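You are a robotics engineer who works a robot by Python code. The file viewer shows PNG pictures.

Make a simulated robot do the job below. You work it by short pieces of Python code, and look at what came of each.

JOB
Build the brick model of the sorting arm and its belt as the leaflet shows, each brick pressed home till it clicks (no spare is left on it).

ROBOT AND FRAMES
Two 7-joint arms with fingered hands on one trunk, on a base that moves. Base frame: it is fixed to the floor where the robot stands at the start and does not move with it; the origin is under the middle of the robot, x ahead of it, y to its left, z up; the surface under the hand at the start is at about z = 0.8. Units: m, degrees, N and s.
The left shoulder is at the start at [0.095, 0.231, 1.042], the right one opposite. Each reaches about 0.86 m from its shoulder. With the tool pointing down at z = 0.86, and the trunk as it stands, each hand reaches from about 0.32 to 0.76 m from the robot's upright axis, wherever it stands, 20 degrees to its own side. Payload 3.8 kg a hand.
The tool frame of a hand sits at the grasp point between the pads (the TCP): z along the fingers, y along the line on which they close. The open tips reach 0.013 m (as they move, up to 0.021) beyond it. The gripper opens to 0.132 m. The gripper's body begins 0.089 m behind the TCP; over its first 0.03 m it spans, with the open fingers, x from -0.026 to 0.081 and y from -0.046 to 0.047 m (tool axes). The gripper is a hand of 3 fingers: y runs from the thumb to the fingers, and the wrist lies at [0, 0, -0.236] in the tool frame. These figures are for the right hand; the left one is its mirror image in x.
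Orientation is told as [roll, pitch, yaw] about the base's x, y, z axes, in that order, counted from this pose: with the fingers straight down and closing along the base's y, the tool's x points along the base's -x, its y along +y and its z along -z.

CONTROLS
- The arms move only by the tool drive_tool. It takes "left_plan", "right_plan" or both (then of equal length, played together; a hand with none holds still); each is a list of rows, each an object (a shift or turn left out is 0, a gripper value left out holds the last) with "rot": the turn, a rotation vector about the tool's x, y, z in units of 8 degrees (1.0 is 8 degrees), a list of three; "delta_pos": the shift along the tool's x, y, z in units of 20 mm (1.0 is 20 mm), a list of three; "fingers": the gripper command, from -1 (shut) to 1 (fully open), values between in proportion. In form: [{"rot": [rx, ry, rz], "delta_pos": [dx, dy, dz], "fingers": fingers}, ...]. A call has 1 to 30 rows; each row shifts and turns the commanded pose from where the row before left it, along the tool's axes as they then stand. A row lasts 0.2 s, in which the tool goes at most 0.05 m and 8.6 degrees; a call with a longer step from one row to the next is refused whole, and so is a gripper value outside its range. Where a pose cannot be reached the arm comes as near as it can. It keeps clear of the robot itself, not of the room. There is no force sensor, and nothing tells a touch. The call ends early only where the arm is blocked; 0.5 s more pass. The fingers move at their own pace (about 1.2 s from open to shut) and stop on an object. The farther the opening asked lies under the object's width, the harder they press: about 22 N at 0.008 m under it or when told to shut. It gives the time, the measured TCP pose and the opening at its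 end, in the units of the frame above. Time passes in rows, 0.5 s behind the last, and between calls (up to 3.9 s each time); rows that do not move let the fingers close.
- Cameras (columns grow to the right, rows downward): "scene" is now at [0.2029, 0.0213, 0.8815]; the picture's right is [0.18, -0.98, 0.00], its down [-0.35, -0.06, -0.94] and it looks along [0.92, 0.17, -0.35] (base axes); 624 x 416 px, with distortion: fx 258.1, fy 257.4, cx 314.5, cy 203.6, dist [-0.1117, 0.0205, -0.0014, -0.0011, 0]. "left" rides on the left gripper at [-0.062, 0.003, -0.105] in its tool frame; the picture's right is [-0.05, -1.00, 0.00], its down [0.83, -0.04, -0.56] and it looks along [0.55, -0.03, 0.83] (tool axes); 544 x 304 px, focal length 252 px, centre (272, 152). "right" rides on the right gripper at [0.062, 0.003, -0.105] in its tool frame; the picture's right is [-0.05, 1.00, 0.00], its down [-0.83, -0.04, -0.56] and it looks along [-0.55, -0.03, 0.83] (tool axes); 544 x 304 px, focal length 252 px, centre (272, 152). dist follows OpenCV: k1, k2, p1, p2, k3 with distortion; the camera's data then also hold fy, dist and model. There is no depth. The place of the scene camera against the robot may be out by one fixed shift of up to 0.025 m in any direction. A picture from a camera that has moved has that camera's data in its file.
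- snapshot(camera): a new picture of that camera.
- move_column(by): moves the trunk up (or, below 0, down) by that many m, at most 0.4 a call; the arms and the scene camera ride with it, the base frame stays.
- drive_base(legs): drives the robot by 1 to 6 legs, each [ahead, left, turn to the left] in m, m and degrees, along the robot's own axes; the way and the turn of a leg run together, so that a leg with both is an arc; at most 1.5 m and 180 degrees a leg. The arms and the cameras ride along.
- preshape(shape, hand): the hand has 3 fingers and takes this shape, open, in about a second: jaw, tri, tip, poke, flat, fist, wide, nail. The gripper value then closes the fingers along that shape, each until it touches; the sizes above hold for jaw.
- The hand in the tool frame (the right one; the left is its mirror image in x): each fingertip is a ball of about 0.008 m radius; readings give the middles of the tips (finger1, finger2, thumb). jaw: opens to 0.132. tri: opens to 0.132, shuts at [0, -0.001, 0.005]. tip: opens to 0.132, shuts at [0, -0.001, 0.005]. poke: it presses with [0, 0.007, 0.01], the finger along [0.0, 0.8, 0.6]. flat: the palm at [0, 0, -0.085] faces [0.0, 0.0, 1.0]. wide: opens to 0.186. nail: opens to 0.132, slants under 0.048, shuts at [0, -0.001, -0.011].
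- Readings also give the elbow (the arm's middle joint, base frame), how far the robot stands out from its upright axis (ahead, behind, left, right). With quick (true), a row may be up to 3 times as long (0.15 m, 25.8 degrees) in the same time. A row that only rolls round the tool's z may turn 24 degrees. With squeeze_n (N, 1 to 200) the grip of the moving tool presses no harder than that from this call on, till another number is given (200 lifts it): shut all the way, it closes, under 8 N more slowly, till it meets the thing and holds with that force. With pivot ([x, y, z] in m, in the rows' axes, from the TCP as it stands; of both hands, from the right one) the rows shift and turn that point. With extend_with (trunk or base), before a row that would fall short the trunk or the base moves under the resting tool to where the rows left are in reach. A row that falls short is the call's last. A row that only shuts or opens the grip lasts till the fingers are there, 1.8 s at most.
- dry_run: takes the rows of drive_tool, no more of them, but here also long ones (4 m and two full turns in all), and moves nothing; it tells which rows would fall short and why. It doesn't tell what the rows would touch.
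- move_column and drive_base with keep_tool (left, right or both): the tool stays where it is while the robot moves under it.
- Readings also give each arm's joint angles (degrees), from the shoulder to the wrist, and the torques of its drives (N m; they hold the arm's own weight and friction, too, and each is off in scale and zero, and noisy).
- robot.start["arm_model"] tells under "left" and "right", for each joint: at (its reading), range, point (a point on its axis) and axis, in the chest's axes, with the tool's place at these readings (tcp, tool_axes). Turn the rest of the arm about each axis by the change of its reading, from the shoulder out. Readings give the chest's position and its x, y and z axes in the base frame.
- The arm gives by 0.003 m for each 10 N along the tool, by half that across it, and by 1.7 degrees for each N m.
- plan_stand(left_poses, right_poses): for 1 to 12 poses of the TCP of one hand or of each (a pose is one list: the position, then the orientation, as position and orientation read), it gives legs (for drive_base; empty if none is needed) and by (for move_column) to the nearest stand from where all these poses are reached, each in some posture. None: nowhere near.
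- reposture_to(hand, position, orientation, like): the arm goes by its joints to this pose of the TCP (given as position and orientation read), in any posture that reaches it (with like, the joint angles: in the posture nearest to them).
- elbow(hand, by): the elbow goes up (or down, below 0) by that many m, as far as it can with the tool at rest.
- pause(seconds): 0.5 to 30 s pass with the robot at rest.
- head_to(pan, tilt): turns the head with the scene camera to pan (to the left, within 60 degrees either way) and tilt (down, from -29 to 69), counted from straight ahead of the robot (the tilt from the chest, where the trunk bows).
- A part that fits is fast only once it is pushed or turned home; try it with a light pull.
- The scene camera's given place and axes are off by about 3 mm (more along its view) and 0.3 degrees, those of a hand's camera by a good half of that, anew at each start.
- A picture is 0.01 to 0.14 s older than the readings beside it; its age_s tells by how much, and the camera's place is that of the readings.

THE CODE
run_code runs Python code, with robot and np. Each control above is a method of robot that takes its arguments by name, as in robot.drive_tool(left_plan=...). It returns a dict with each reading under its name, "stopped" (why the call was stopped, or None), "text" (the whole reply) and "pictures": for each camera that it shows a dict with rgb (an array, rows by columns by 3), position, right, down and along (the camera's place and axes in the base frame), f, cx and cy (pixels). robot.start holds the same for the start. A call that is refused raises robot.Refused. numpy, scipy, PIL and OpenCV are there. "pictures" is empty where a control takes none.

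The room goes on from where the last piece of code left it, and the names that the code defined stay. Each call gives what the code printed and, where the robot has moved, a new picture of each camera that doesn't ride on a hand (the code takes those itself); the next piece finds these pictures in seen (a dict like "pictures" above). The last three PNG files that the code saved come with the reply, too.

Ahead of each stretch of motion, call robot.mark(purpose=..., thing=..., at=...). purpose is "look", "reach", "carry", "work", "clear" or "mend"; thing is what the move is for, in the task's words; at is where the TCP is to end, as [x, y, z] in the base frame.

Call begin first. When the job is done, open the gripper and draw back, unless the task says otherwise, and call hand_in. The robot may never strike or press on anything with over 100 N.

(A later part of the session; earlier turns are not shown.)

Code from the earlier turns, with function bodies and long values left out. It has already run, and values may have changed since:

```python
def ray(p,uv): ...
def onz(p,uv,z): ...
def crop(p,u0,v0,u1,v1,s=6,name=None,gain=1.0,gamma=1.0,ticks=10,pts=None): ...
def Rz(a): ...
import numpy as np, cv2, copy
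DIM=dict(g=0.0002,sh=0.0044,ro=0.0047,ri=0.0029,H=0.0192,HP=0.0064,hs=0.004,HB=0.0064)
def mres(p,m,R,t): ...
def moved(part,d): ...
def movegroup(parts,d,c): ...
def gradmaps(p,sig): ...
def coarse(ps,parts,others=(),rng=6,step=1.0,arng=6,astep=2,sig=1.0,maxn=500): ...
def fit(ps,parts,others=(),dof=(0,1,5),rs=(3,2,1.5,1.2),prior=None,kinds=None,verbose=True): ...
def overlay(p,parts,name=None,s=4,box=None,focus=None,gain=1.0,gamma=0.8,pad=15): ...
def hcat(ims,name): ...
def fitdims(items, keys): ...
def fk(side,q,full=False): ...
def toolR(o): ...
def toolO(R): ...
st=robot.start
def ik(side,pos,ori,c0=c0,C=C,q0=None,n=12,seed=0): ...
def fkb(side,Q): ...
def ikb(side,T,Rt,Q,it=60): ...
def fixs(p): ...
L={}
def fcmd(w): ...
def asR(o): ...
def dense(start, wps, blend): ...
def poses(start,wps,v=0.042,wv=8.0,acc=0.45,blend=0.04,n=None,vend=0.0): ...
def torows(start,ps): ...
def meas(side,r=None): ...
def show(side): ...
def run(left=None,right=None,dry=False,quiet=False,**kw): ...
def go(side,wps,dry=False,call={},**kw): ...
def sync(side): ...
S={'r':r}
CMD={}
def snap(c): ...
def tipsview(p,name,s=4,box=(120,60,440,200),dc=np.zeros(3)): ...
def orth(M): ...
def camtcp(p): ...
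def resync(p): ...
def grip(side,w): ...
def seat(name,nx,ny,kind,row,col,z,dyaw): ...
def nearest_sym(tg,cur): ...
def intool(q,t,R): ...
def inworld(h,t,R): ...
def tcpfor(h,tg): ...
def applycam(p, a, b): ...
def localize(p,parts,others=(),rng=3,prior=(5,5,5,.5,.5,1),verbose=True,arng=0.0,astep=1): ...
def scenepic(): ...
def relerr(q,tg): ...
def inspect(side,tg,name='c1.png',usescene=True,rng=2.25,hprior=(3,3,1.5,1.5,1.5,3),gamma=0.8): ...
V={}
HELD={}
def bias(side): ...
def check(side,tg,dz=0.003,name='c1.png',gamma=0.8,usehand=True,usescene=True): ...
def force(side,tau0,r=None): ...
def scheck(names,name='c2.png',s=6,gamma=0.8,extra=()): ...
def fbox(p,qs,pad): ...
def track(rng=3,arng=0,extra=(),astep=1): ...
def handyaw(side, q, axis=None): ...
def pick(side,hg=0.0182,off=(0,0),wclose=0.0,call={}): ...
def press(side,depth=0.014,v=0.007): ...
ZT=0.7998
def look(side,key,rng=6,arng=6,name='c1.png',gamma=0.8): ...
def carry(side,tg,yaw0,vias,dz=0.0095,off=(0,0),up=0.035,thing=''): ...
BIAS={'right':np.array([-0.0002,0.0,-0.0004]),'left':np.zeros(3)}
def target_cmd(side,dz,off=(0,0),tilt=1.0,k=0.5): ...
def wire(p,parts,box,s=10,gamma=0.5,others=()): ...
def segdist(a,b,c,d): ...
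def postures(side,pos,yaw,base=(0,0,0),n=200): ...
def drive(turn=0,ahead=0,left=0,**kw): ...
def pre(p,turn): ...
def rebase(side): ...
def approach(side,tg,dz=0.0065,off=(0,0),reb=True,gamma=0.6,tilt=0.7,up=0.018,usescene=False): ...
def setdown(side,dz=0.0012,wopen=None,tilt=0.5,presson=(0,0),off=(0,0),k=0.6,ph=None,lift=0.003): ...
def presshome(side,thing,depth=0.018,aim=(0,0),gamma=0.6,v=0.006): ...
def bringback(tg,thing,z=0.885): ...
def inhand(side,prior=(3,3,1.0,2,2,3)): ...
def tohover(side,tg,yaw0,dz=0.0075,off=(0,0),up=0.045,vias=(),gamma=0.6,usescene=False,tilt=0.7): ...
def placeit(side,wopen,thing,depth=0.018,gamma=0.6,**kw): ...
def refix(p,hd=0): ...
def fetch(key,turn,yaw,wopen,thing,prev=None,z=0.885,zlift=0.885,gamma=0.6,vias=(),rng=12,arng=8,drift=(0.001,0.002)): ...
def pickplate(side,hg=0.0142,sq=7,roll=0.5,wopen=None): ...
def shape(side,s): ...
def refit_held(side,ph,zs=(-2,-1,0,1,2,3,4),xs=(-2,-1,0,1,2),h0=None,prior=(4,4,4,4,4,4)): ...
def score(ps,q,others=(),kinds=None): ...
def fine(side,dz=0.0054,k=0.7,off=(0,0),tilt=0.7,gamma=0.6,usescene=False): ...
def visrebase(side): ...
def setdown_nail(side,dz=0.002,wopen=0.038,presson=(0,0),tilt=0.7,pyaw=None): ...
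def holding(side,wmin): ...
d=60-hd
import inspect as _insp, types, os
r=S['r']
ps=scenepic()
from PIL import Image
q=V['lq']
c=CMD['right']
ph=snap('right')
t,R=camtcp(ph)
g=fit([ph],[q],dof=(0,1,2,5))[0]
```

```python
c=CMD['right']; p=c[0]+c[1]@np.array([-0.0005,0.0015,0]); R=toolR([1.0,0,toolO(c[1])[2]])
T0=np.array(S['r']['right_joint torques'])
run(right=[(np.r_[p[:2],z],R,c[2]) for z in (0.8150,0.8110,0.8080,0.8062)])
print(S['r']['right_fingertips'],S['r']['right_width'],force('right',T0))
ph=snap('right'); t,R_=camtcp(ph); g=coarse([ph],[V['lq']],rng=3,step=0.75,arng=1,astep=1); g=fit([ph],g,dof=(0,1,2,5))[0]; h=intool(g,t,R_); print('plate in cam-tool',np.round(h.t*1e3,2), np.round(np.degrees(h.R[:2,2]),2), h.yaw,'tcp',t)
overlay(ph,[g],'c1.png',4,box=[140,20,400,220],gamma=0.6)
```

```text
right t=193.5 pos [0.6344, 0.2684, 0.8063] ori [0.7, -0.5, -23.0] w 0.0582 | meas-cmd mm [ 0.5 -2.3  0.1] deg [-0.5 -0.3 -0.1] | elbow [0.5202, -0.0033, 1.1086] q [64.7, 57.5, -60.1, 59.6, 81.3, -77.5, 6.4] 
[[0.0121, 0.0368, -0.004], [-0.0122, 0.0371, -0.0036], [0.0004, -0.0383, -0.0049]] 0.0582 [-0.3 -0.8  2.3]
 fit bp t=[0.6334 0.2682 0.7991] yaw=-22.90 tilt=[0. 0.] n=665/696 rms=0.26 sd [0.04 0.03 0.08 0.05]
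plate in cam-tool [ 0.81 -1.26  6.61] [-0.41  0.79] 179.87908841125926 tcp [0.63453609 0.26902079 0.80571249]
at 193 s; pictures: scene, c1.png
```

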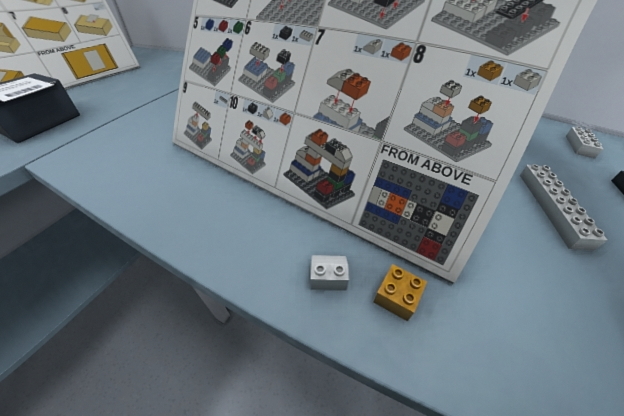

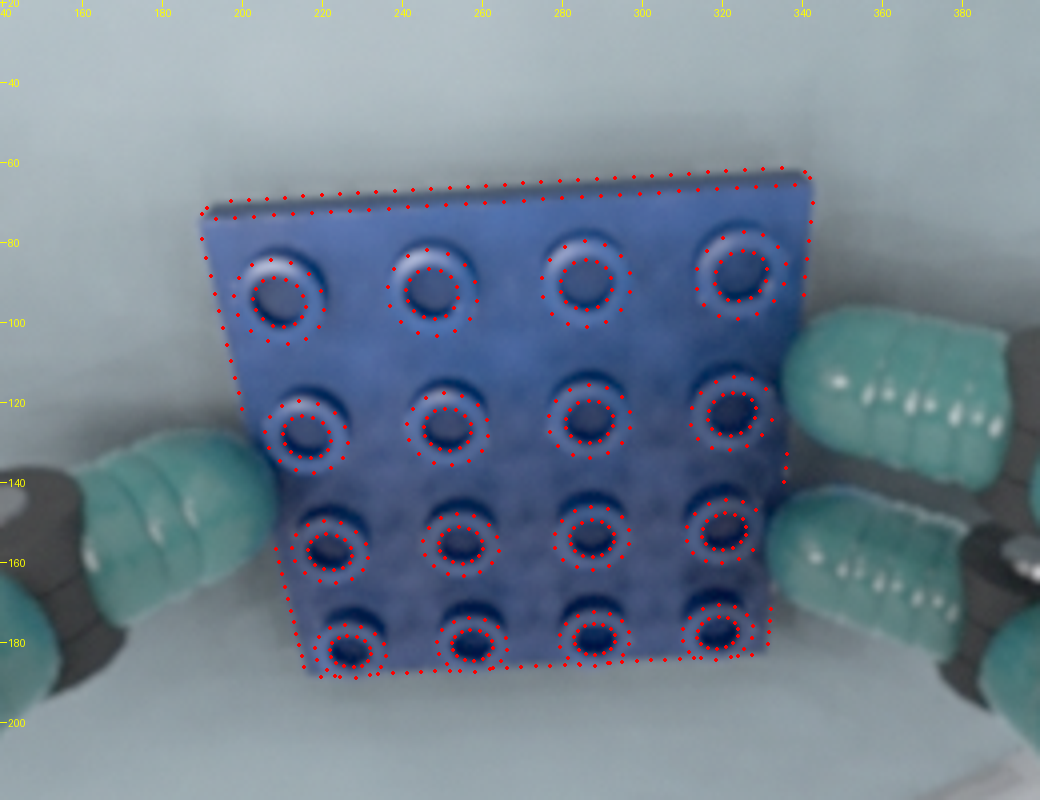

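```python
c=CMD['right']; p=c[0]; R=c[1]
run(right=[(p-[0,0,dz],R,w) for dz,w in ((0.0006,0.0587),(0.0012,0.0553),(0.0018,0.052),(0.002,0.0485))])
print(S['r']['right_fingertips'],S['r']['right_width'],force('right',T0))
ph=snap('right'); t,R_=camtcp(ph); g=coarse([ph],[g],rng=3,step=0.75,arng=1,astep=1); g=fit([ph],g,dof=range(6),prior=(4,4,4,3,3,3))[0]; h=intool(g,t,R_); print('plate in cam-tool',np.round(h.t*1e3,2), np.round(np.degrees(h.R[:2,2]),2), h.yaw,'tcp',t)
overlay(ph,[g],'c1.png',4,box=[140,20,400,220],gamma=0.6)
```

```text
right t=194.6 pos [0.6349, 0.2697, 0.8058] ori [0.8, -0.4, -23.0] w 0.0578 | meas-cmd mm [ 1.  -1.   1.6] deg [-0.3 -0.3 -0.1] | elbow [0.5216, -0.0057, 1.1046] q [64.6, 57.5, -60.1, 59.5, 81.2, -77.4, 6.4] 
[[0.0127, 0.0364, -0.0038], [-0.0115, 0.0364, -0.0033], [0.0005, -0.0376, -0.0059]] 0.0578 [0.3 0.  4. ]
 fit bp t=[0.6342 0.2693 0.7994] yaw=-22.85 tilt=[ 0.   -0.01] n=648/686 rms=0.27 sd [0.06 0.04 0.09 0.18 0.13 0.08]
plate in cam-tool [ 0.72 -1.12  5.92] [-0.39  0.77] 179.8945826439831 tcp [0.63521905 0.269971   0.80529072]
at 195 s; pictures: scene, c1.png
```

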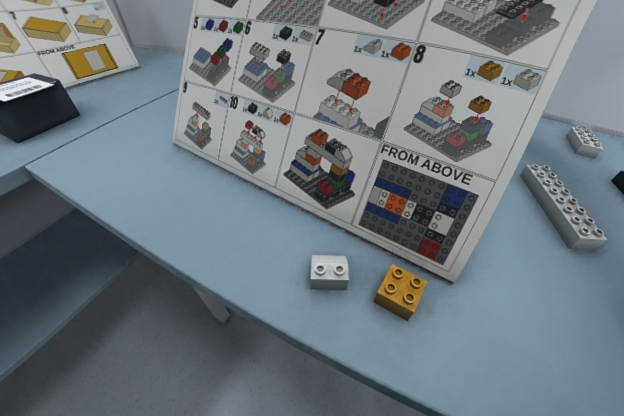

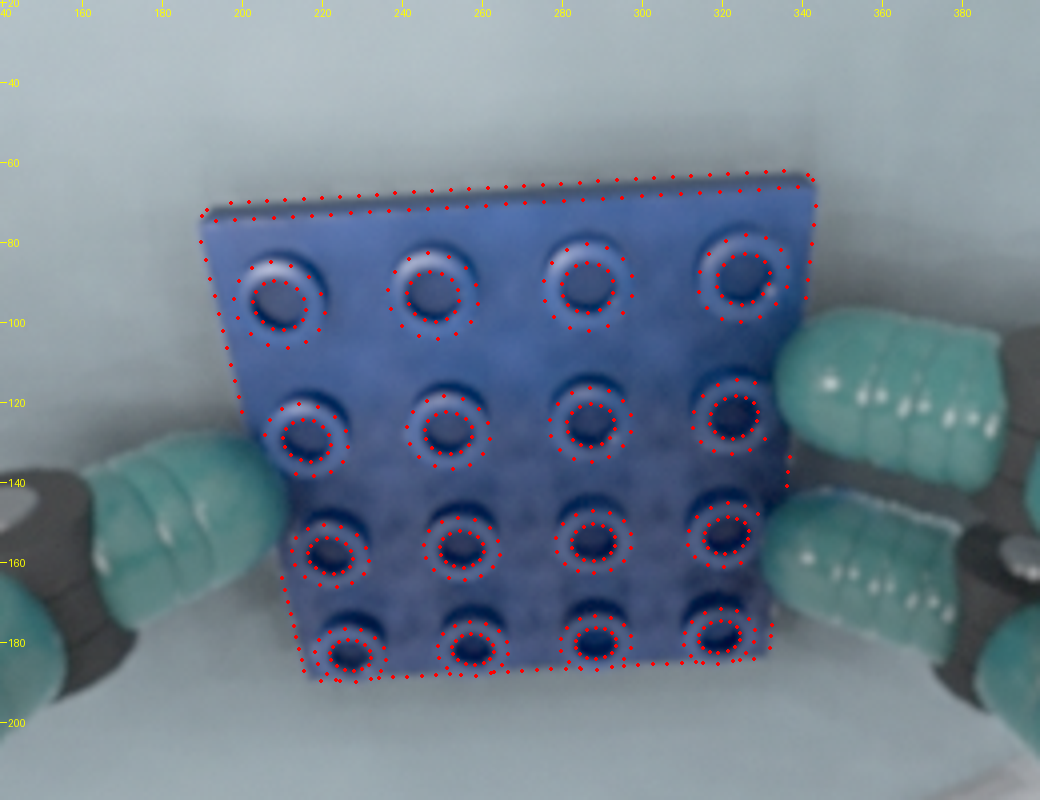

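```python
c=CMD['right']; p=c[0]; R=c[1]
robot.mark(purpose="carry", thing="blue 4x4 plate", at=[0.32,-0.08,0.83])
run(right=[(p+[0,0,dz],R,c[2]) for dz in (0.0008,0.0016,0.0024,0.0032,0.004,0.005,0.007,0.010)])
print(S['r']['right_fingertips'],S['r']['right_width'],force('right',T0))
ph=snap('right'); HELD['right']=h; g=refit_held('right',ph,zs=range(-1,11),xs=(-1,0,1)); print(g)
overlay(ph,[g],'c1.png',4,box=[140,20,400,220],gamma=0.6)
```

```text
right t=196.7 pos [0.6341, 0.2688, 0.8147] ori [0.8, -0.4, -23.0] w 0.0559 | meas-cmd mm [ 0.2 -1.9  0.5] deg [-0.3 -0.3 -0.1] | elbow [0.5227, -0.0034, 1.1083] q [65.1, 58.1, -59.7, 60.3, 81.4, -78.3, 6.7] 
[[0.0128, 0.0337, -0.0053], [-0.0117, 0.0343, -0.0051], [0.0002, -0.0335, -0.0059]] 0.0559 [-0.3 -0.8 -0.1]
 fit bp t=[0.6344 0.269  0.806 ] yaw=-22.93 tilt=[0.25 0.06] n=620/664 rms=0.25 sd [0.06 0.04 0.1  0.18 0.14 0.08]
 in hand [ 0.21 -1.18  8.71] tilt [-0.52  0.93] (2, 0)
bp t=[0.6344 0.269  0.806 ] yaw=-22.93 tilt=[0.25 0.06]
at 197 s; pictures: scene, c1.png
```

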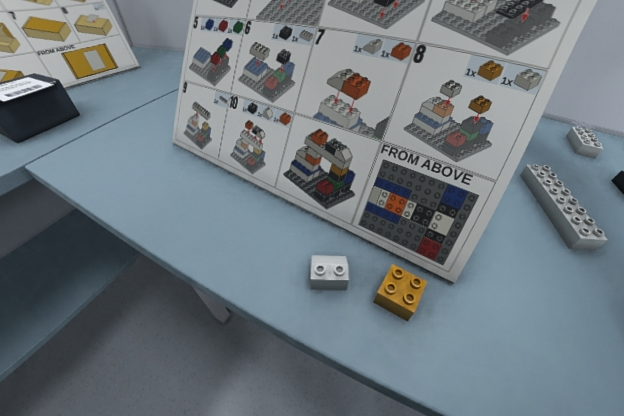

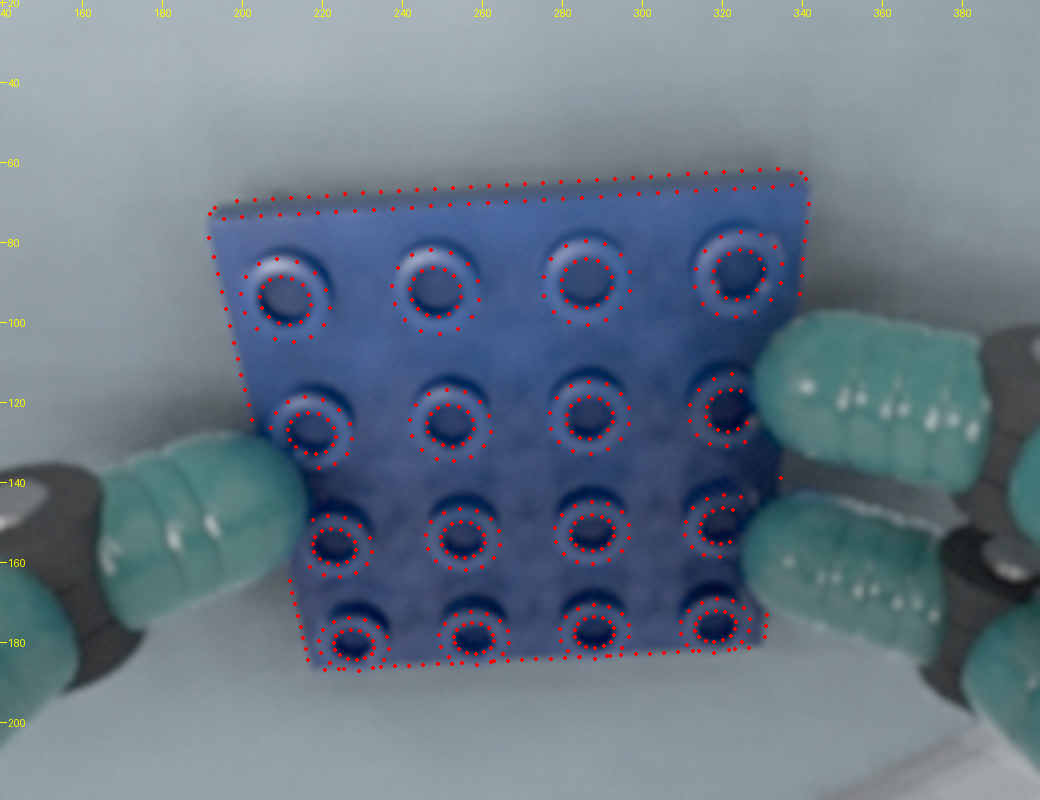

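```python
ph=snap('right'); g=refit_held('right',ph,zs=range(-1,4),xs=(-1,0,1))
c=CMD['right']
ps_=poses(c,[(c[0]+[0,0,0.030],None,None),([0.60,0.13,0.852],None,None),([0.515,-0.05,0.856],toolR([1.0,0,13.5]),None)],v=0.024,wv=5,acc=0.25,blend=0.03)
print(len(ps_)); run(right=ps_,dry=True)
```

```text
fit bp t=[0.6344 0.269  0.806 ] yaw=-22.94 tilt=[0.22 0.11] n=623/663 rms=0.26 sd [0.06 0.04 0.1  0.18 0.14 0.08]
 in hand [ 0.19 -1.19  8.72] tilt [-0.46  0.96] (0, 0)
20
dry N=20: every row is in reach
right fingertips at the last pose, as now bent (base frame): [[0.496, -0.021, 0.863], [0.519, -0.015, 0.863], [0.523, -0.084, 0.864]]
at 197 s; pictures: scene
```

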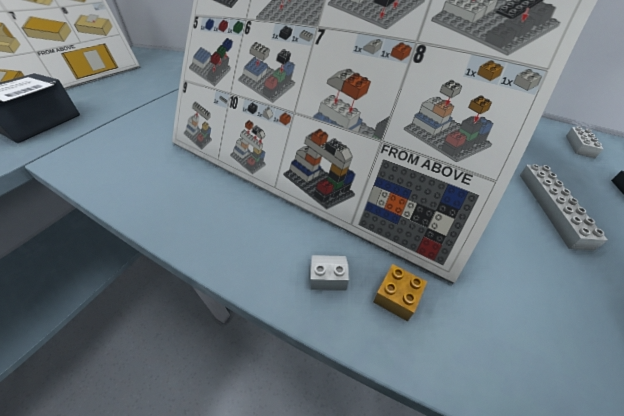

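```python
run(right=ps_); print(S['r']['right_fingertips']); holding('right',0.053)
ph=snap('right'); g=refit_held('right',ph,zs=range(-1,4),xs=(-1,0,1))
overlay(ph,[g],'c1.png',3,box=[60,0,484,304],gamma=0.6)
```

```text
right t=201.1 pos [0.5162, -0.0523, 0.8585] ori [0.7, -0.2, 13.1] w 0.049 | meas-cmd mm [ 1.2 -2.3  2.5] deg [-0.2 -0.3 -0.4] | elbow [0.4755, -0.2473, 1.3165] q [30.1, 120.6, -63.6, 130.7, 90.3, -40.8, -17.1] 
[[0.0121, 0.0318, -0.01], [-0.0122, 0.0319, -0.0098], [-0.0001, -0.0333, -0.0127]]
Traceback (most recent call last):
  File "code92", line 1, in <module>
    run(right=ps_); print(S['r']['right_fingertips']); holding('right',0.053)
                                                       ~~~~~~~^^^^^^^^^^^^^^^
  File "code79", line 8, in holding
    if w<wmin: raise RuntimeError('grip lost: width %.4f'%w)
               ^^^^^^^^^^^^^^^^^^^^^^^^^^^^^^^^^^^^^^^^^^^^^
RuntimeError: grip lost: width 0.0490
at 201 s; pictures: scene
```

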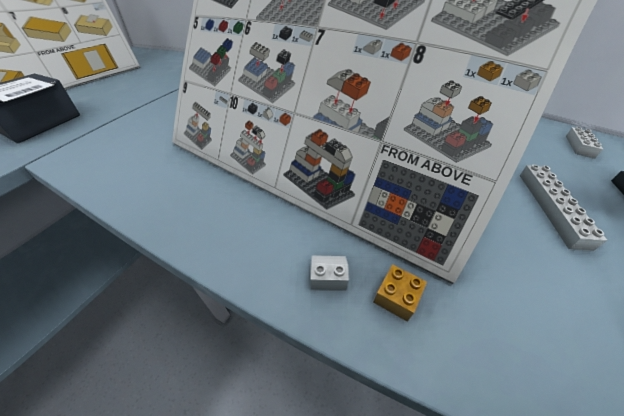

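```python
ph=snap('right'); ps=scenepic(); pl=snap('left')
Image.fromarray(ph['rgb']).resize((544*2,304*2),Image.LANCZOS).save('c1.png')
Image.fromarray(pl['rgb']).resize((544*2,304*2),Image.LANCZOS).save('c2.png')
```

```text
at 201 s; pictures: c1.png, c2.png
```

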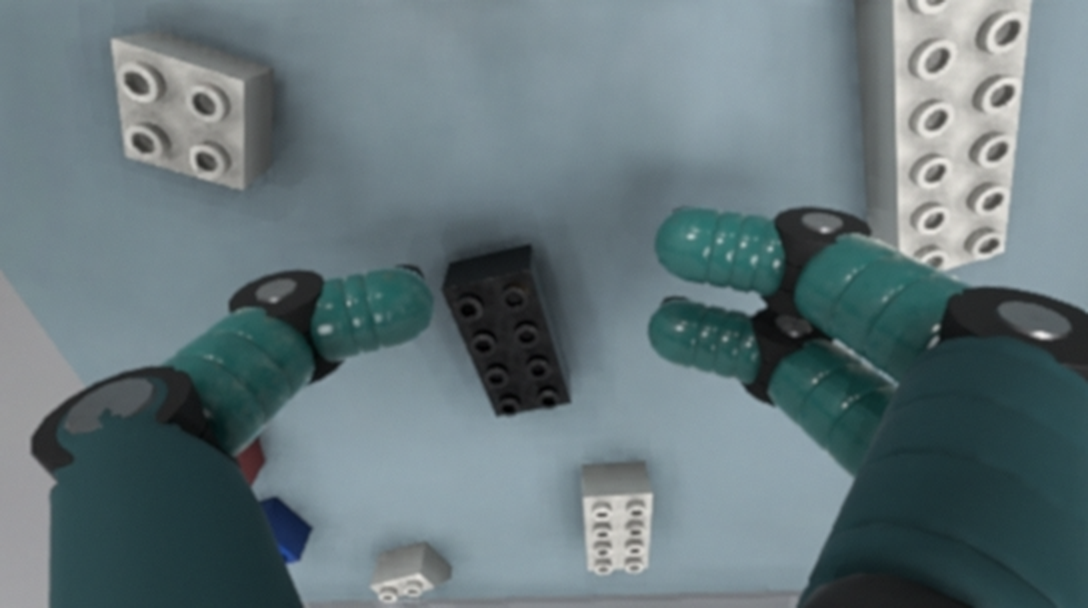

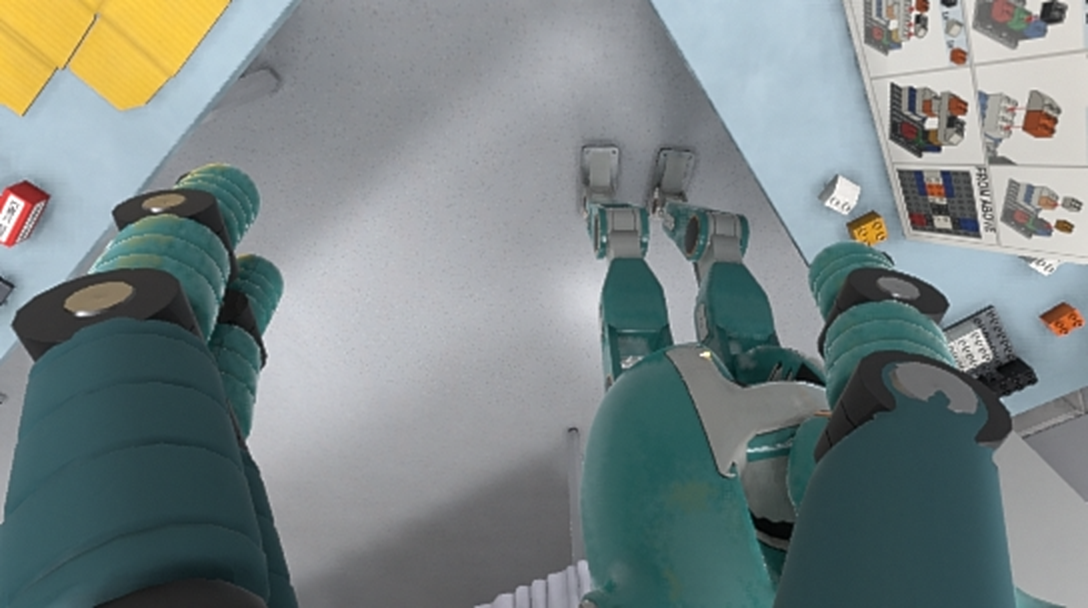

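```python
robot.mark(purpose="mend", thing="blue 4x4 plate", at=[0.62,0.235,0.875])
ps_=poses(CMD['right'],[([0.57,0.08,0.885],None,None),([0.615,0.235,0.878],toolR([0,0,18]),0.0445)],blend=0.05)
run(right=ps_); print(S['r']['right_fingertips'])
ph=snap('right'); Image.fromarray(ph['rgb']).resize((544*2,304*2),Image.LANCZOS).save('c1.png')
```

```text
right t=203.5 pos [0.6138, 0.2343, 0.8792] ori [-0.3, 0.1, 18.0] w 0.0435 | meas-cmd mm [-1.2 -0.7  1.2] deg [-0.3  0.   0. ] | elbow [0.5406, -0.0517, 1.1425] q [64.4, 68.3, -56.5, 77.1, 84.4, -84.9, -27.1] 
[[0.0123, 0.0298, -0.0108], [-0.0121, 0.0311, -0.01], [0.0002, -0.0317, -0.0113]]
at 203 s; pictures: scene, c1.png
```

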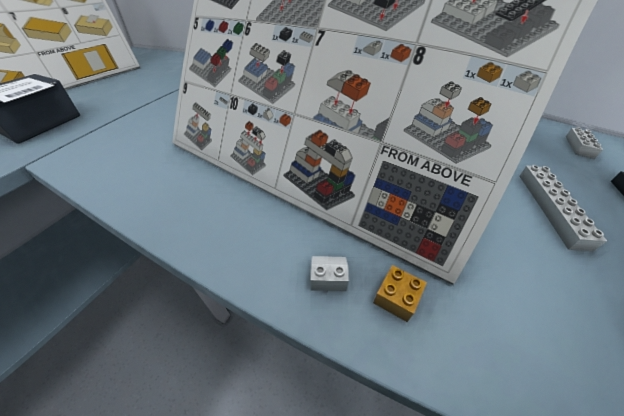

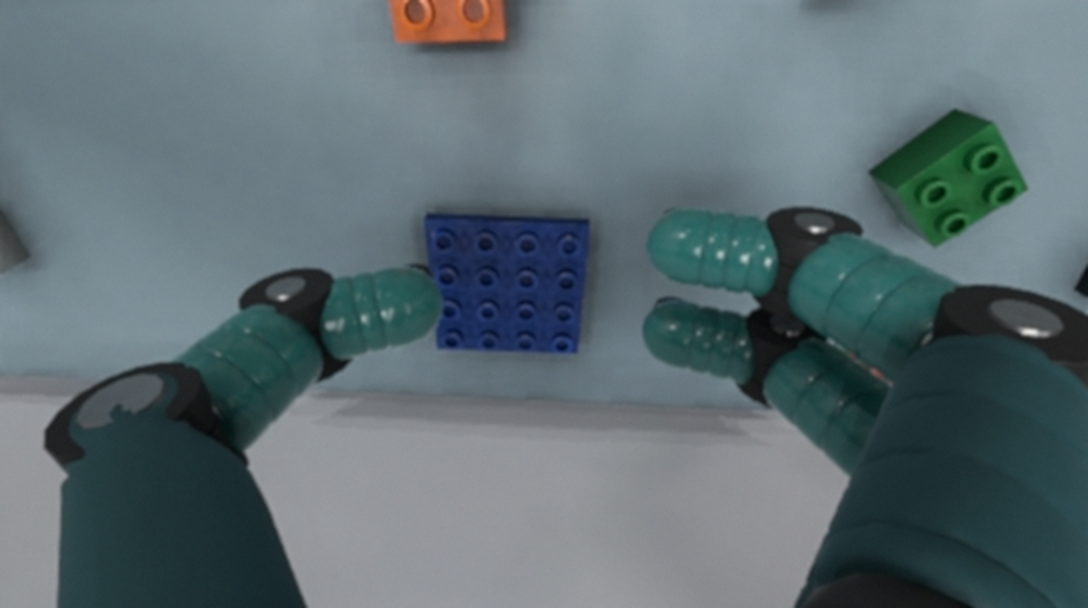

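```python
cs=[onz(ph,np.array(uv)/2,ZT+0.0064) for uv in ((426,217),(590,222),(577,353),(437,348))]; print(np.round(cs,4))
cc=np.mean(cs,0); d=(cs[2]-cs[1])+(cs[3]-cs[0]); q=L['bp'].copy(); q.t=np.r_[cc[:2],ZT]; q.R=Rz(np.degrees(np.arctan2(d[1],d[0]))); L['bp']=q
q=look('right','bp',rng=4,arng=4,gamma=0.7); L['bp']=q.copy()
st=[onz(ph,np.array(uv)/2,ZT+0.0234) for uv in ((935,194),(987,158),(1004,192),(954,225))]; print(np.round(st,4))
cc=np.mean(st,0); d=(st[1]-st[0])+(st[2]-st[3]); g=L['red'].copy(); g.name='green'; g.t=np.r_[cc[:2],ZT]; g.R=Rz(np.degrees(np.arctan2(d[1],d[0])))
g=fit([ph],coarse([ph],[g],rng=4,arng=6),dof=(0,1,5))[0]; L['green']=g; overlay(ph,[g,q,L['o2']],'c2.png',2,box=[0,0,544,304],gamma=0.7)
for y in (q.yaw+45,q.yaw-45,q.yaw+135,q.yaw-135):
    print(y); 
    try: run(right=poses(CMD['right'],[(np.r_[q.t[:2],0.84],y,None),(np.r_[q.t[:2],0.807],y,None)]),dry=True)
    except Exception as e: print(e)
```

```text
[[[0.6431 0.196  0.8062]]

 [[0.6287 0.2566 0.8062]]

 [[0.6914 0.2708 0.8062]]

 [[0.7052 0.2093 0.8062]]]
Traceback (most recent call last):
  File "code95", line 2, in <module>
    cc=np.mean(cs,0); d=(cs[2]-cs[1])+(cs[3]-cs[0]); q=L['bp'].copy(); q.t=np.r_[cc[:2],ZT]; q.R=Rz(np.degrees(np.arctan2(d[1],d[0]))); L['bp']=q
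                                                                           ~~~~~^^^^^^^^^^^
ValueError: all the input arrays must have same number of dimensions, but the array at index 0 has 2 dimension(s) and the array at index 1 has 1 dimension(s)
at 203 s; pictures: none, as the robot has not moved
```

```python
def on1(p,uv,z): return onz(p,np.array(uv,float),z).reshape(3)
cs=[on1(ph,np.array(uv)/2,ZT+0.0064) for uv in ((426,217),(590,222),(577,353),(437,348))]
cc=np.mean(cs,0); d=(cs[2]-cs[1])+(cs[3]-cs[0]); q=L['bp'].copy(); q.t=np.r_[cc[:2],ZT]; q.R=Rz(np.degrees(np.arctan2(d[1],d[0]))); L['bp']=q
q=look('right','bp',rng=4,arng=4,gamma=0.7); L['bp']=q.copy()
st=[on1(ph,np.array(uv)/2,ZT+0.0234) for uv in ((935,194),(987,158),(1004,192),(954,225))]; print(np.round(st,4))
cc=np.mean(st,0); d=(st[1]-st[0])+(st[2]-st[3]); g=L['red'].copy(); g.name='green'; g.t=np.r_[cc[:2],ZT]; g.R=Rz(np.degrees(np.arctan2(d[1],d[0])))
g=fit([ph],coarse([ph],[g],rng=4,arng=6),dof=(0,1,5))[0]; L['green']=g; overlay(ph,[g,q,L['o2']],'c2.png',2,box=[0,0,544,304],gamma=0.7)
for y in (q.yaw+45,q.yaw-45):
    print(y); 
    try: run(right=poses(CMD['right'],[(np.r_[q.t[:2],0.84],y,None),(np.r_[q.t[:2],0.807],y,None)]),dry=True)
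    except Exception as e: print(e)
print(DIM)
```

```text
fit bp t=[0.6675 0.2324 0.7998] yaw=12.86 tilt=[0. 0.] n=657/699 rms=0.22 sd [0.04 0.04 0.1 ]
 tcp(cam)-cmd [0.  0.6 0.2] free z 0.7990 part in tool [-49.2 -18.7  78.2]
[[0.5821 0.3603 0.8232]
 [0.5675 0.3681 0.8232]
 [0.5755 0.3817 0.8232]
 [0.5899 0.3741 0.8232]]
 fit green t=[0.5789 0.3712 0.7998] yaw=150.71 tilt=[0. 0.] n=242/256 rms=0.25 sd [0.05 0.06 0.22]
57.85627553537989
dry N=9: every row is in reach
right fingertips at the last pose, as now bent (base frame): [[0.636, 0.237, 0.818], [0.648, 0.258, 0.817], [0.694, 0.214, 0.818]]
-32.14372446462011
dry N=10: every row is in reach
right fingertips at the last pose, as now bent (base frame): [[0.673, 0.263, 0.818], [0.694, 0.251, 0.817], [0.651, 0.205, 0.818]]
{'g': 0.00015, 'sh': 0.0042, 'ro': 0.00464, 'ri': 0.0027, 'H': 0.0192, 'HP': 0.0064, 'hs': 0.004, 'HB': 0.006}
at 203 s; pictures: scene, c1.png, c2.png
```

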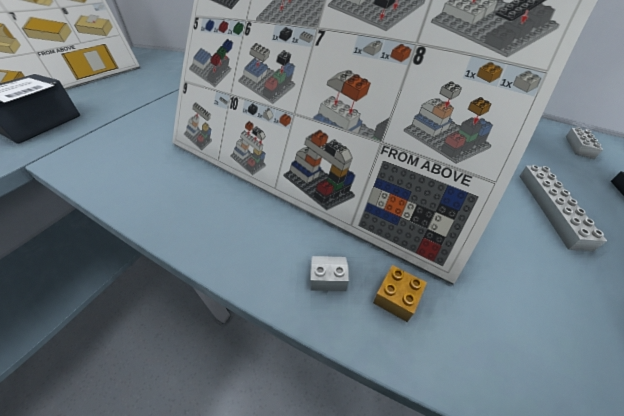

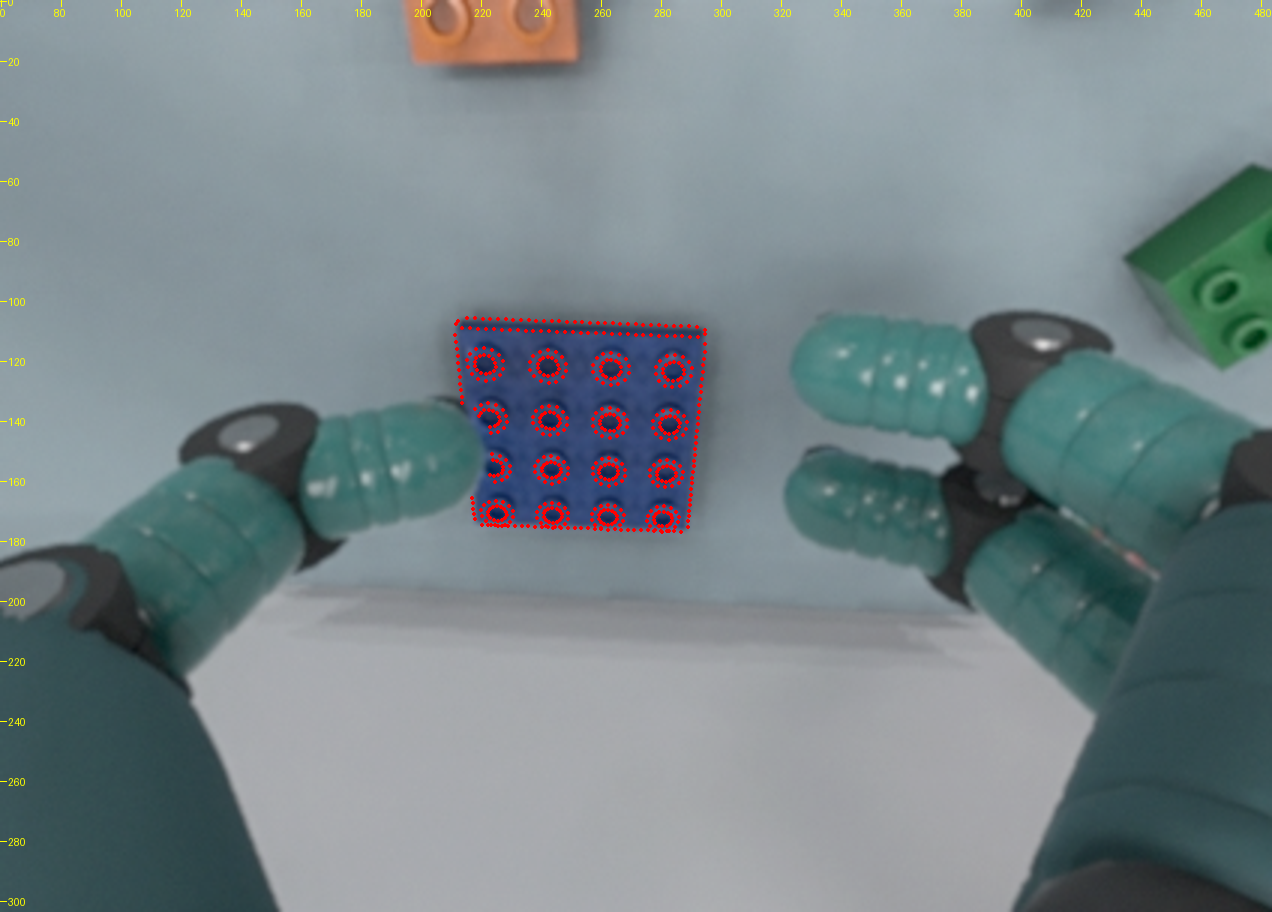

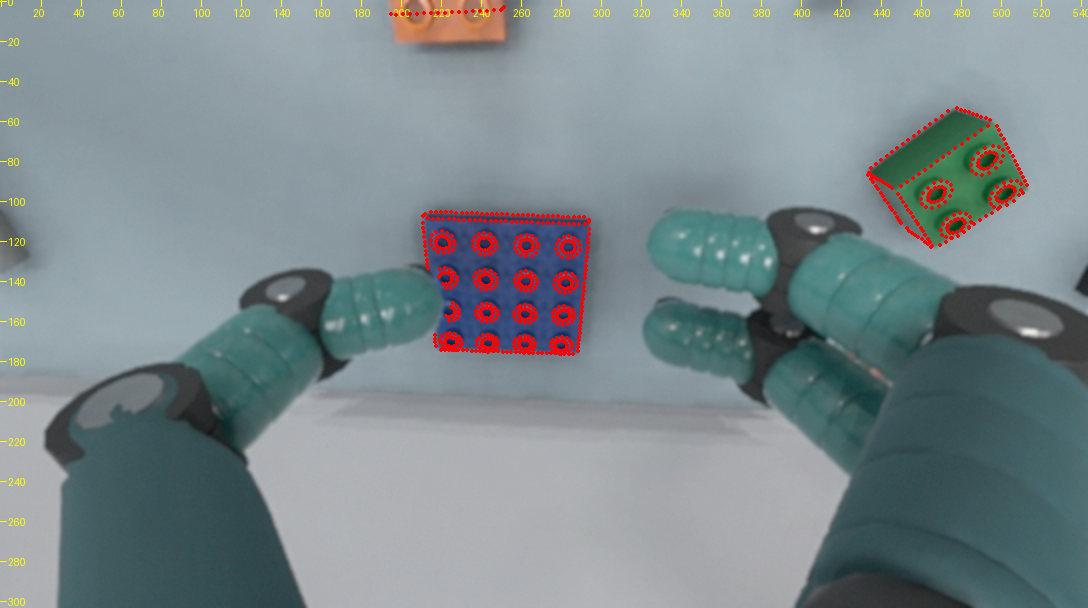

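```python
t,R=camtcp(ph)
def toolray(uv,x):
    d=R.T@np.array(ray(ph,np.array(uv,float))).reshape(3); o=R.T@(np.array(ph['position'])-t); return o+d*(x-o[0])/d[0]
for n,uv,x in (('thumb distal cap',(142,145),0.009),('thumb mid cap',(60,199),0.011),('thumb mid outer',(23,220),0.011),('f distal cap',(407,111),0.021),('f mid cap',(513,159),0.023)):
    print(n,np.round(toolray(uv,x)*1e3,1))
ws=[on1(ph,uv,ZT) for uv in ((20,189),(160,195),(272,199),(380,203))]; print(np.round(ws,4))
n=np.array([np.cos(np.radians(q.yaw)),np.sin(np.radians(q.yaw))]); print([round(float((w[:2]-q.t[:2])@n),4) for w in ws])
crop(ph,140,170,400,240,5,'c1.png',1.0,1.0,10)
```

```text
thumb distal cap [  9.  -54.  -16.2]
thumb mid cap [ 11.  -64.2 -49.3]
thumb mid outer [ 11.  -69.1 -57.3]
f distal cap [ 21.   49.9 -20.6]
f mid cap [ 23.   60.4 -54.3]
[[0.7809 0.0238 0.7998]
 [0.7526 0.1567 0.7998]
 [0.7283 0.2652 0.7998]
 [0.7048 0.3717 0.7998]]
[0.0641, 0.0661, 0.0666, 0.0673]
at 203 s; pictures: c1.png
```

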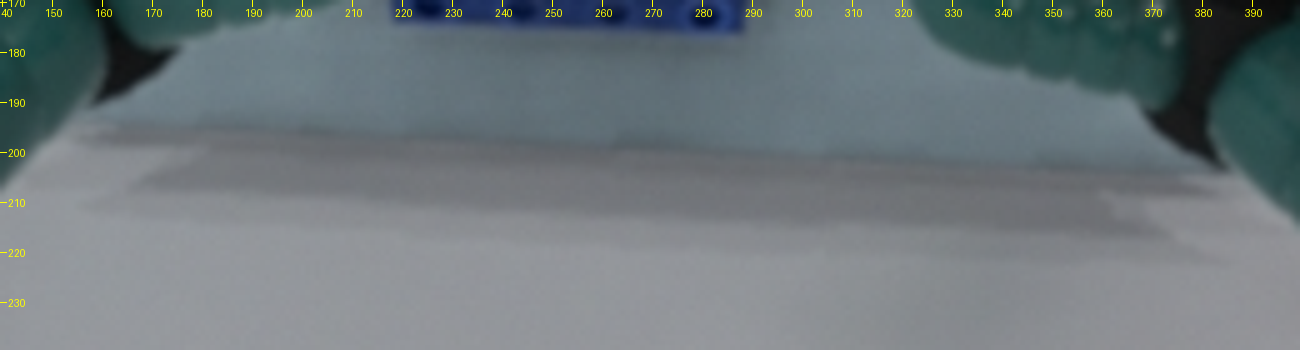

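```python
q=L['bp']; yaw=q.yaw+45; R=toolR([0.3,0,yaw]); P_=q.t+R@np.array([0,0.0068,0]); P_[2]=0.8215
robot.mark(purpose="mend", thing="blue 4x4 plate", at=[float(P_[0]),float(P_[1]),0.806])
ps_=poses(CMD['right'],[(P_+[-0.012,-0.003,0.025],None,None),(P_+[0,0,0.004],R,None)],blend=0.02)+[(P_+[0,0,0.001],R,0.0445),(P_,R,0.0445)]
run(right=ps_); print(S['r']['right_fingertips'])
def platelook(q0,name='c1.png'):
    ph=snap('right'); t,R_=camtcp(ph); g=coarse([ph],[q0],rng=4,step=1,arng=2,astep=1); g=fit([ph],g,dof=(0,1,5),verbose=False); g=fit([ph],g,dof=range(6),prior=(4,4,4,2,2,3))[0]; h=intool(g,t,R_)
    print('plate in cam-tool',np.round(h.t*1e3,2), np.round(np.degrees(h.R[:2,2]),2), round(h.yaw,2),'tcp-cmd',np.round((t-CMD['right'][0])*1e3,1))
    overlay(ph,[g],name,4,box=[130,20,410,240],gamma=0.6); return g,h
g,h=platelook(q)
```

```text
right t=205.7 pos [0.6621, 0.2333, 0.8227] ori [0.1, 0.5, 57.7] w 0.0435 | meas-cmd mm [ 0.3 -2.7  1.2] deg [-0.5  0.1 -0.2] | elbow [0.5279, -0.0266, 1.1138] q [63.0, 61.5, -57.8, 58.8, 83.1, -79.7, -79.5] 
[[0.0123, 0.0298, -0.0108], [-0.0121, 0.0311, -0.01], [0.0002, -0.0317, -0.0113]]
 fit bp t=[0.6694 0.2333 0.7999] yaw=13.02 tilt=[-0.03 -0.13] n=614/655 rms=0.27 sd [0.07 0.07 0.14 0.2  0.21 0.08]
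plate in cam-tool [-2.73 -5.92 21.45] [ 0.73 -0.08] -135.39 tcp-cmd [ 1.2 -1.7 -0.1]
at 206 s; pictures: scene, c1.png
```

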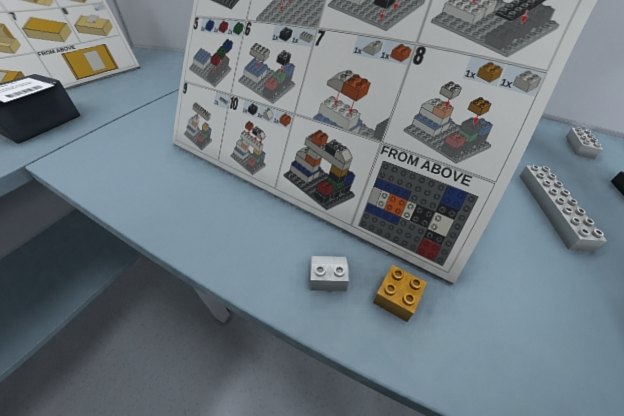

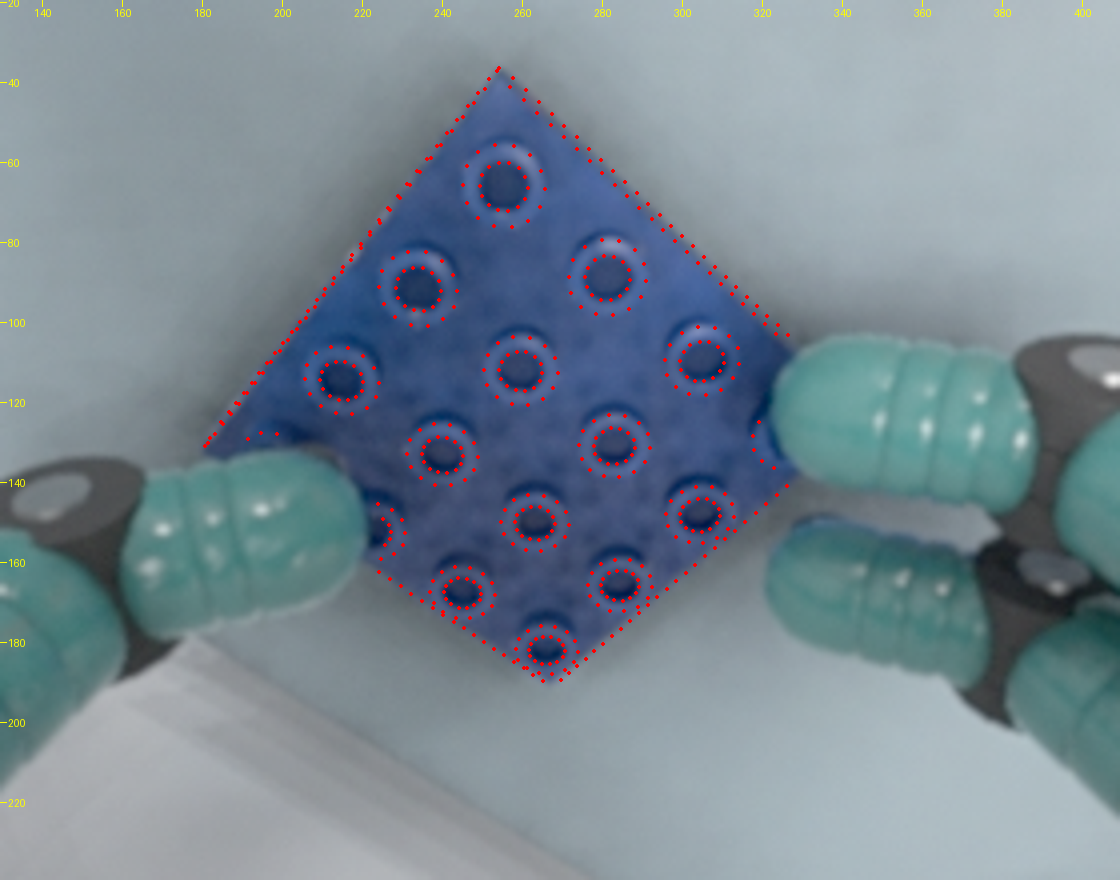

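```python
c=CMD['right']; p=c[0]+c[1]@np.array([-0.0027,0.0007,0]); R=toolR([0.3,0,toolO(c[1])[2]+0.3]); T0=np.array(S['r']['right_joint torques'])
run(right=[(np.r_[p[:2],z],R,c[2]) for z in (0.8185,0.8130,0.8088,0.8068,0.8060)])
print(S['r']['right_fingertips'],force('right',T0)); g,h=platelook(g)
```

```text
right t=206.9 pos [0.6627, 0.2374, 0.8071] ori [0.1, 0.5, 58.2] w 0.0435 | meas-cmd mm [ 0.1 -1.3  1.1] deg [-0.5  0.1  0. ] | elbow [0.5222, -0.0163, 1.1057] q [62.7, 59.4, -58.0, 55.9, 82.5, -78.5, -81.1] 
[[0.0123, 0.0298, -0.0108], [-0.0121, 0.0311, -0.01], [0.0002, -0.0317, -0.0113]] [ 0.2 -0.5  0.4]
 fit bp t=[0.6682 0.2331 0.8003] yaw=13.08 tilt=[ 0.25 -0.07] n=600/633 rms=0.30 sd [0.06 0.06 0.12 0.18 0.19 0.07]
plate in cam-tool [ 0.85 -7.25  6.93] [ 0.59 -0.12] -134.86 tcp-cmd [-0.1 -1.   1.2]
at 207 s; pictures: scene, c1.png
```

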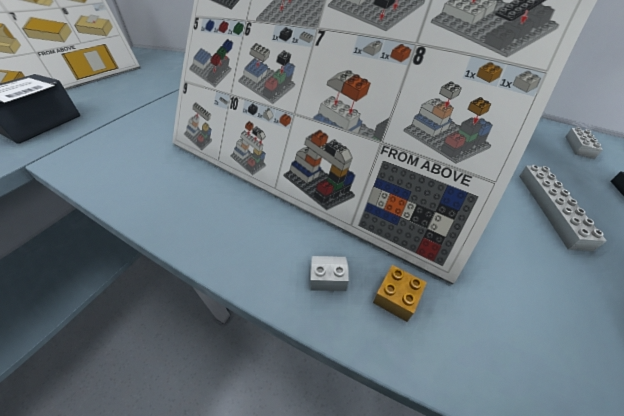

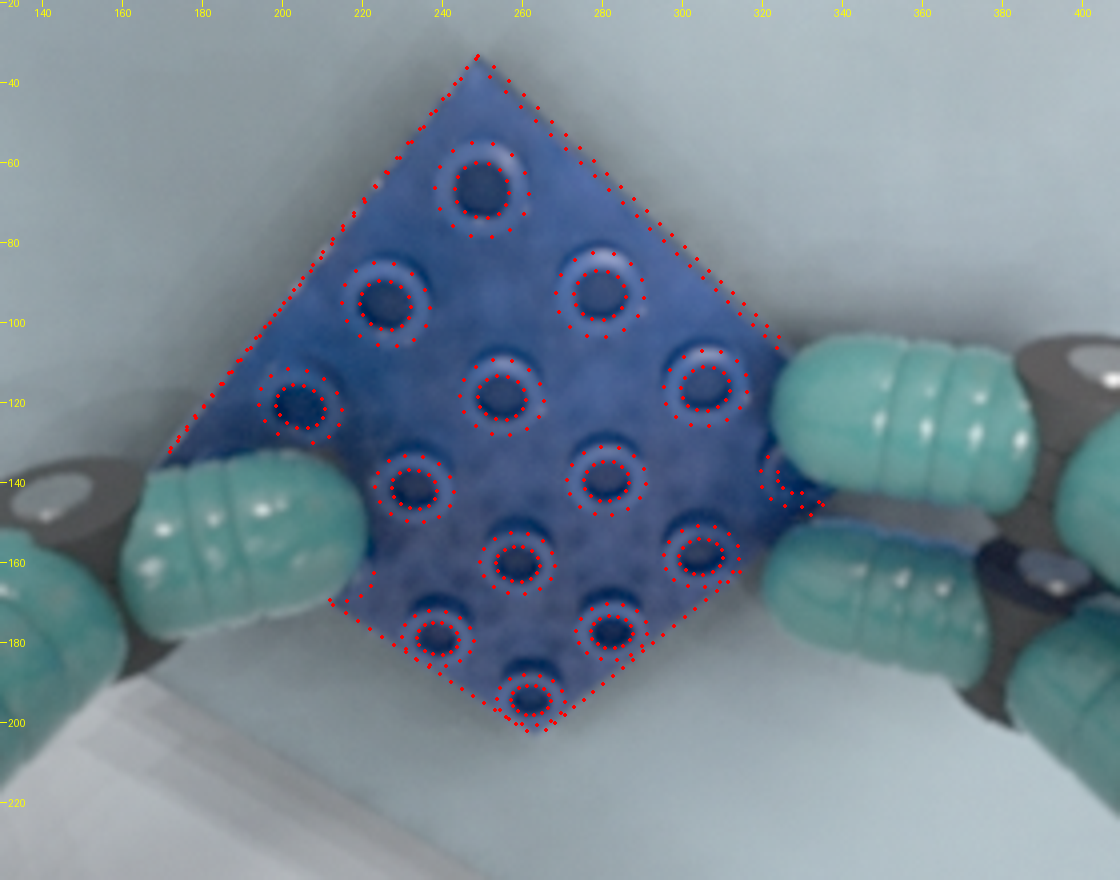

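```python
c=CMD['right']; p=c[0]+c[1]@np.array([0.0004,0,0])-[0,0,0.0008]
run(right=[(p,c[1],c[2]),(p,c[1],c[2]),(p,c[1],0.0)],squeeze_n=5)
print(S['r']['right_fingertips'],force('right',T0)); g,h=platelook(g); HELD['right']=h
```

```text
right t=208.4 pos [0.6624, 0.2365, 0.8062] ori [0.1, 0.4, 58.2] w 0.0361 | meas-cmd mm [-0.  -1.9  1. ] deg [-0.4  0.   0. ] | elbow [0.524, -0.018, 1.1099] q [62.5, 59.5, -58.0, 56.2, 82.5, -78.3, -81.0] 
[[0.0119, 0.0262, -0.0119], [-0.0125, 0.0263, -0.0111], [-0.0006, -0.0277, -0.0117]] [ 0.6 -0.   1. ]
 fit bp t=[0.6674 0.2334 0.8001] yaw=13.16 tilt=[ 0.2  -0.34] n=540/577 rms=0.30 sd [0.07 0.07 0.13 0.19 0.2  0.08]
plate in cam-tool [-0.03 -6.75  5.84] [ 0.68 -0.26] -134.89 tcp-cmd [-0.8 -1.4  0.8]
at 208 s; pictures: scene, c1.png
```

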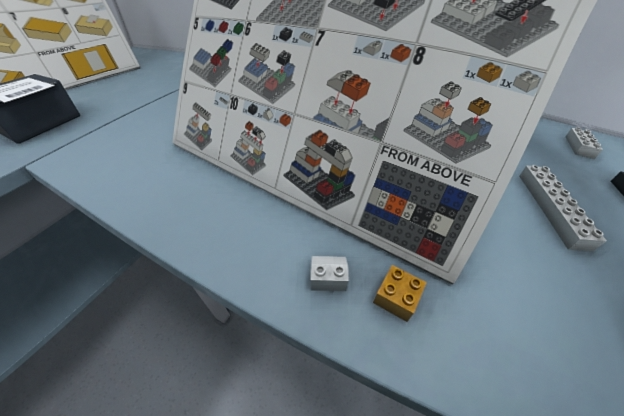

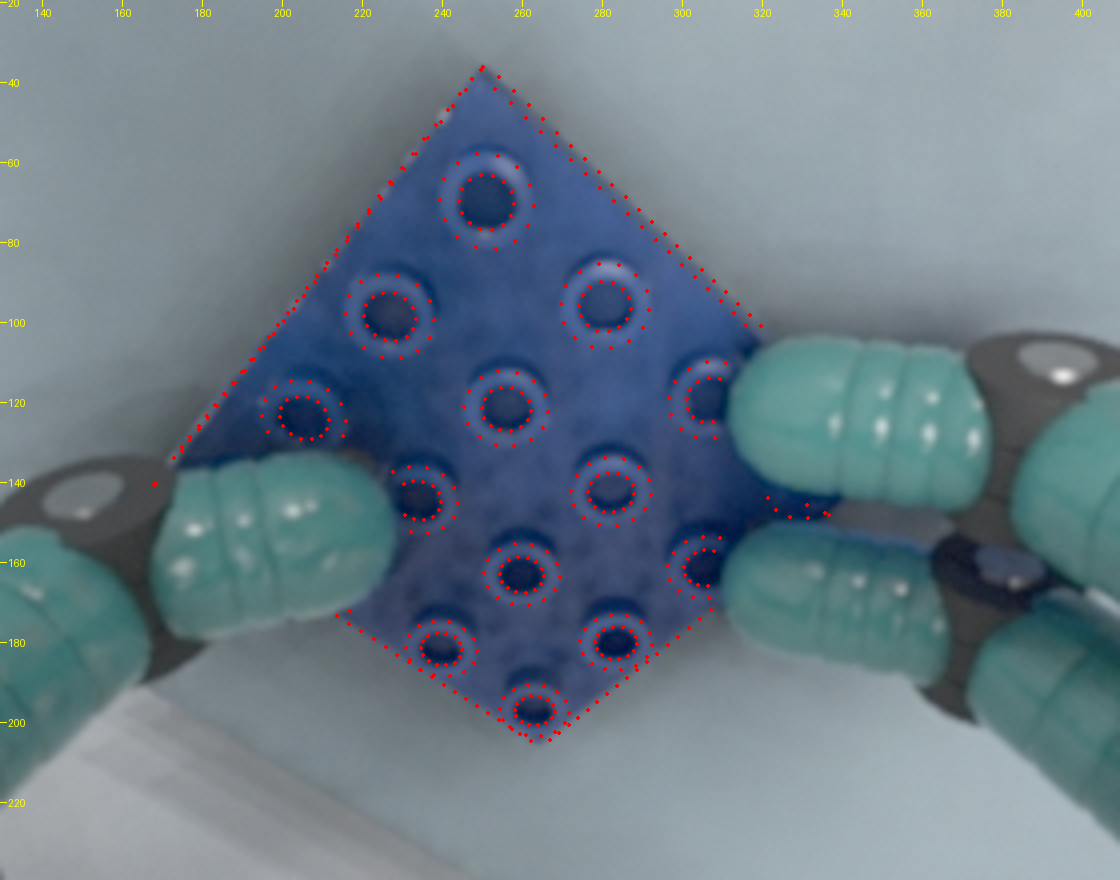

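```python
robot.mark(purpose="carry", thing="blue 4x4 plate", at=[0.32,-0.08,0.83])
c=CMD['right']; p=c[0]
run(right=[(p+[0,0,dz],c[1],c[2]) for dz in (0.002,0.006,0.011,0.014)])
print(S['r']['right_fingertips'],force('right',T0)); holding('right',0.033)
ph=snap('right'); g=refit_held('right',ph,zs=range(-1,4),xs=(-1,0,1)); print(HELD['right'].yaw)
overlay(ph,[g],'c1.png',4,box=[130,20,410,240],gamma=0.6)
```

```text
right t=209.5 pos [0.6626, 0.238, 0.82] ori [0.1, 0.4, 58.2] w 0.0359 | meas-cmd mm [ 0.2 -0.4  0.8] deg [-0.4  0.   0. ] | elbow [0.5241, -0.0228, 1.1163] q [63.2, 60.6, -57.5, 57.6, 82.7, -79.8, -80.3] 
[[0.0119, 0.0262, -0.0119], [-0.0125, 0.0263, -0.0111], [-0.0006, -0.0277, -0.0117]] [ 0.3 -0.2 -0.7]
 fit bp t=[0.6688 0.2343 0.8135] yaw=13.02 tilt=[ 0.15 -0.39] n=531/576 rms=0.29 sd [0.07 0.06 0.13 0.2  0.2  0.07]
 in hand [-0.21 -6.8   6.2 ] tilt [ 0.76 -0.27] (0, 0)
-134.8187664523494
at 210 s; pictures: scene, c1.png
```

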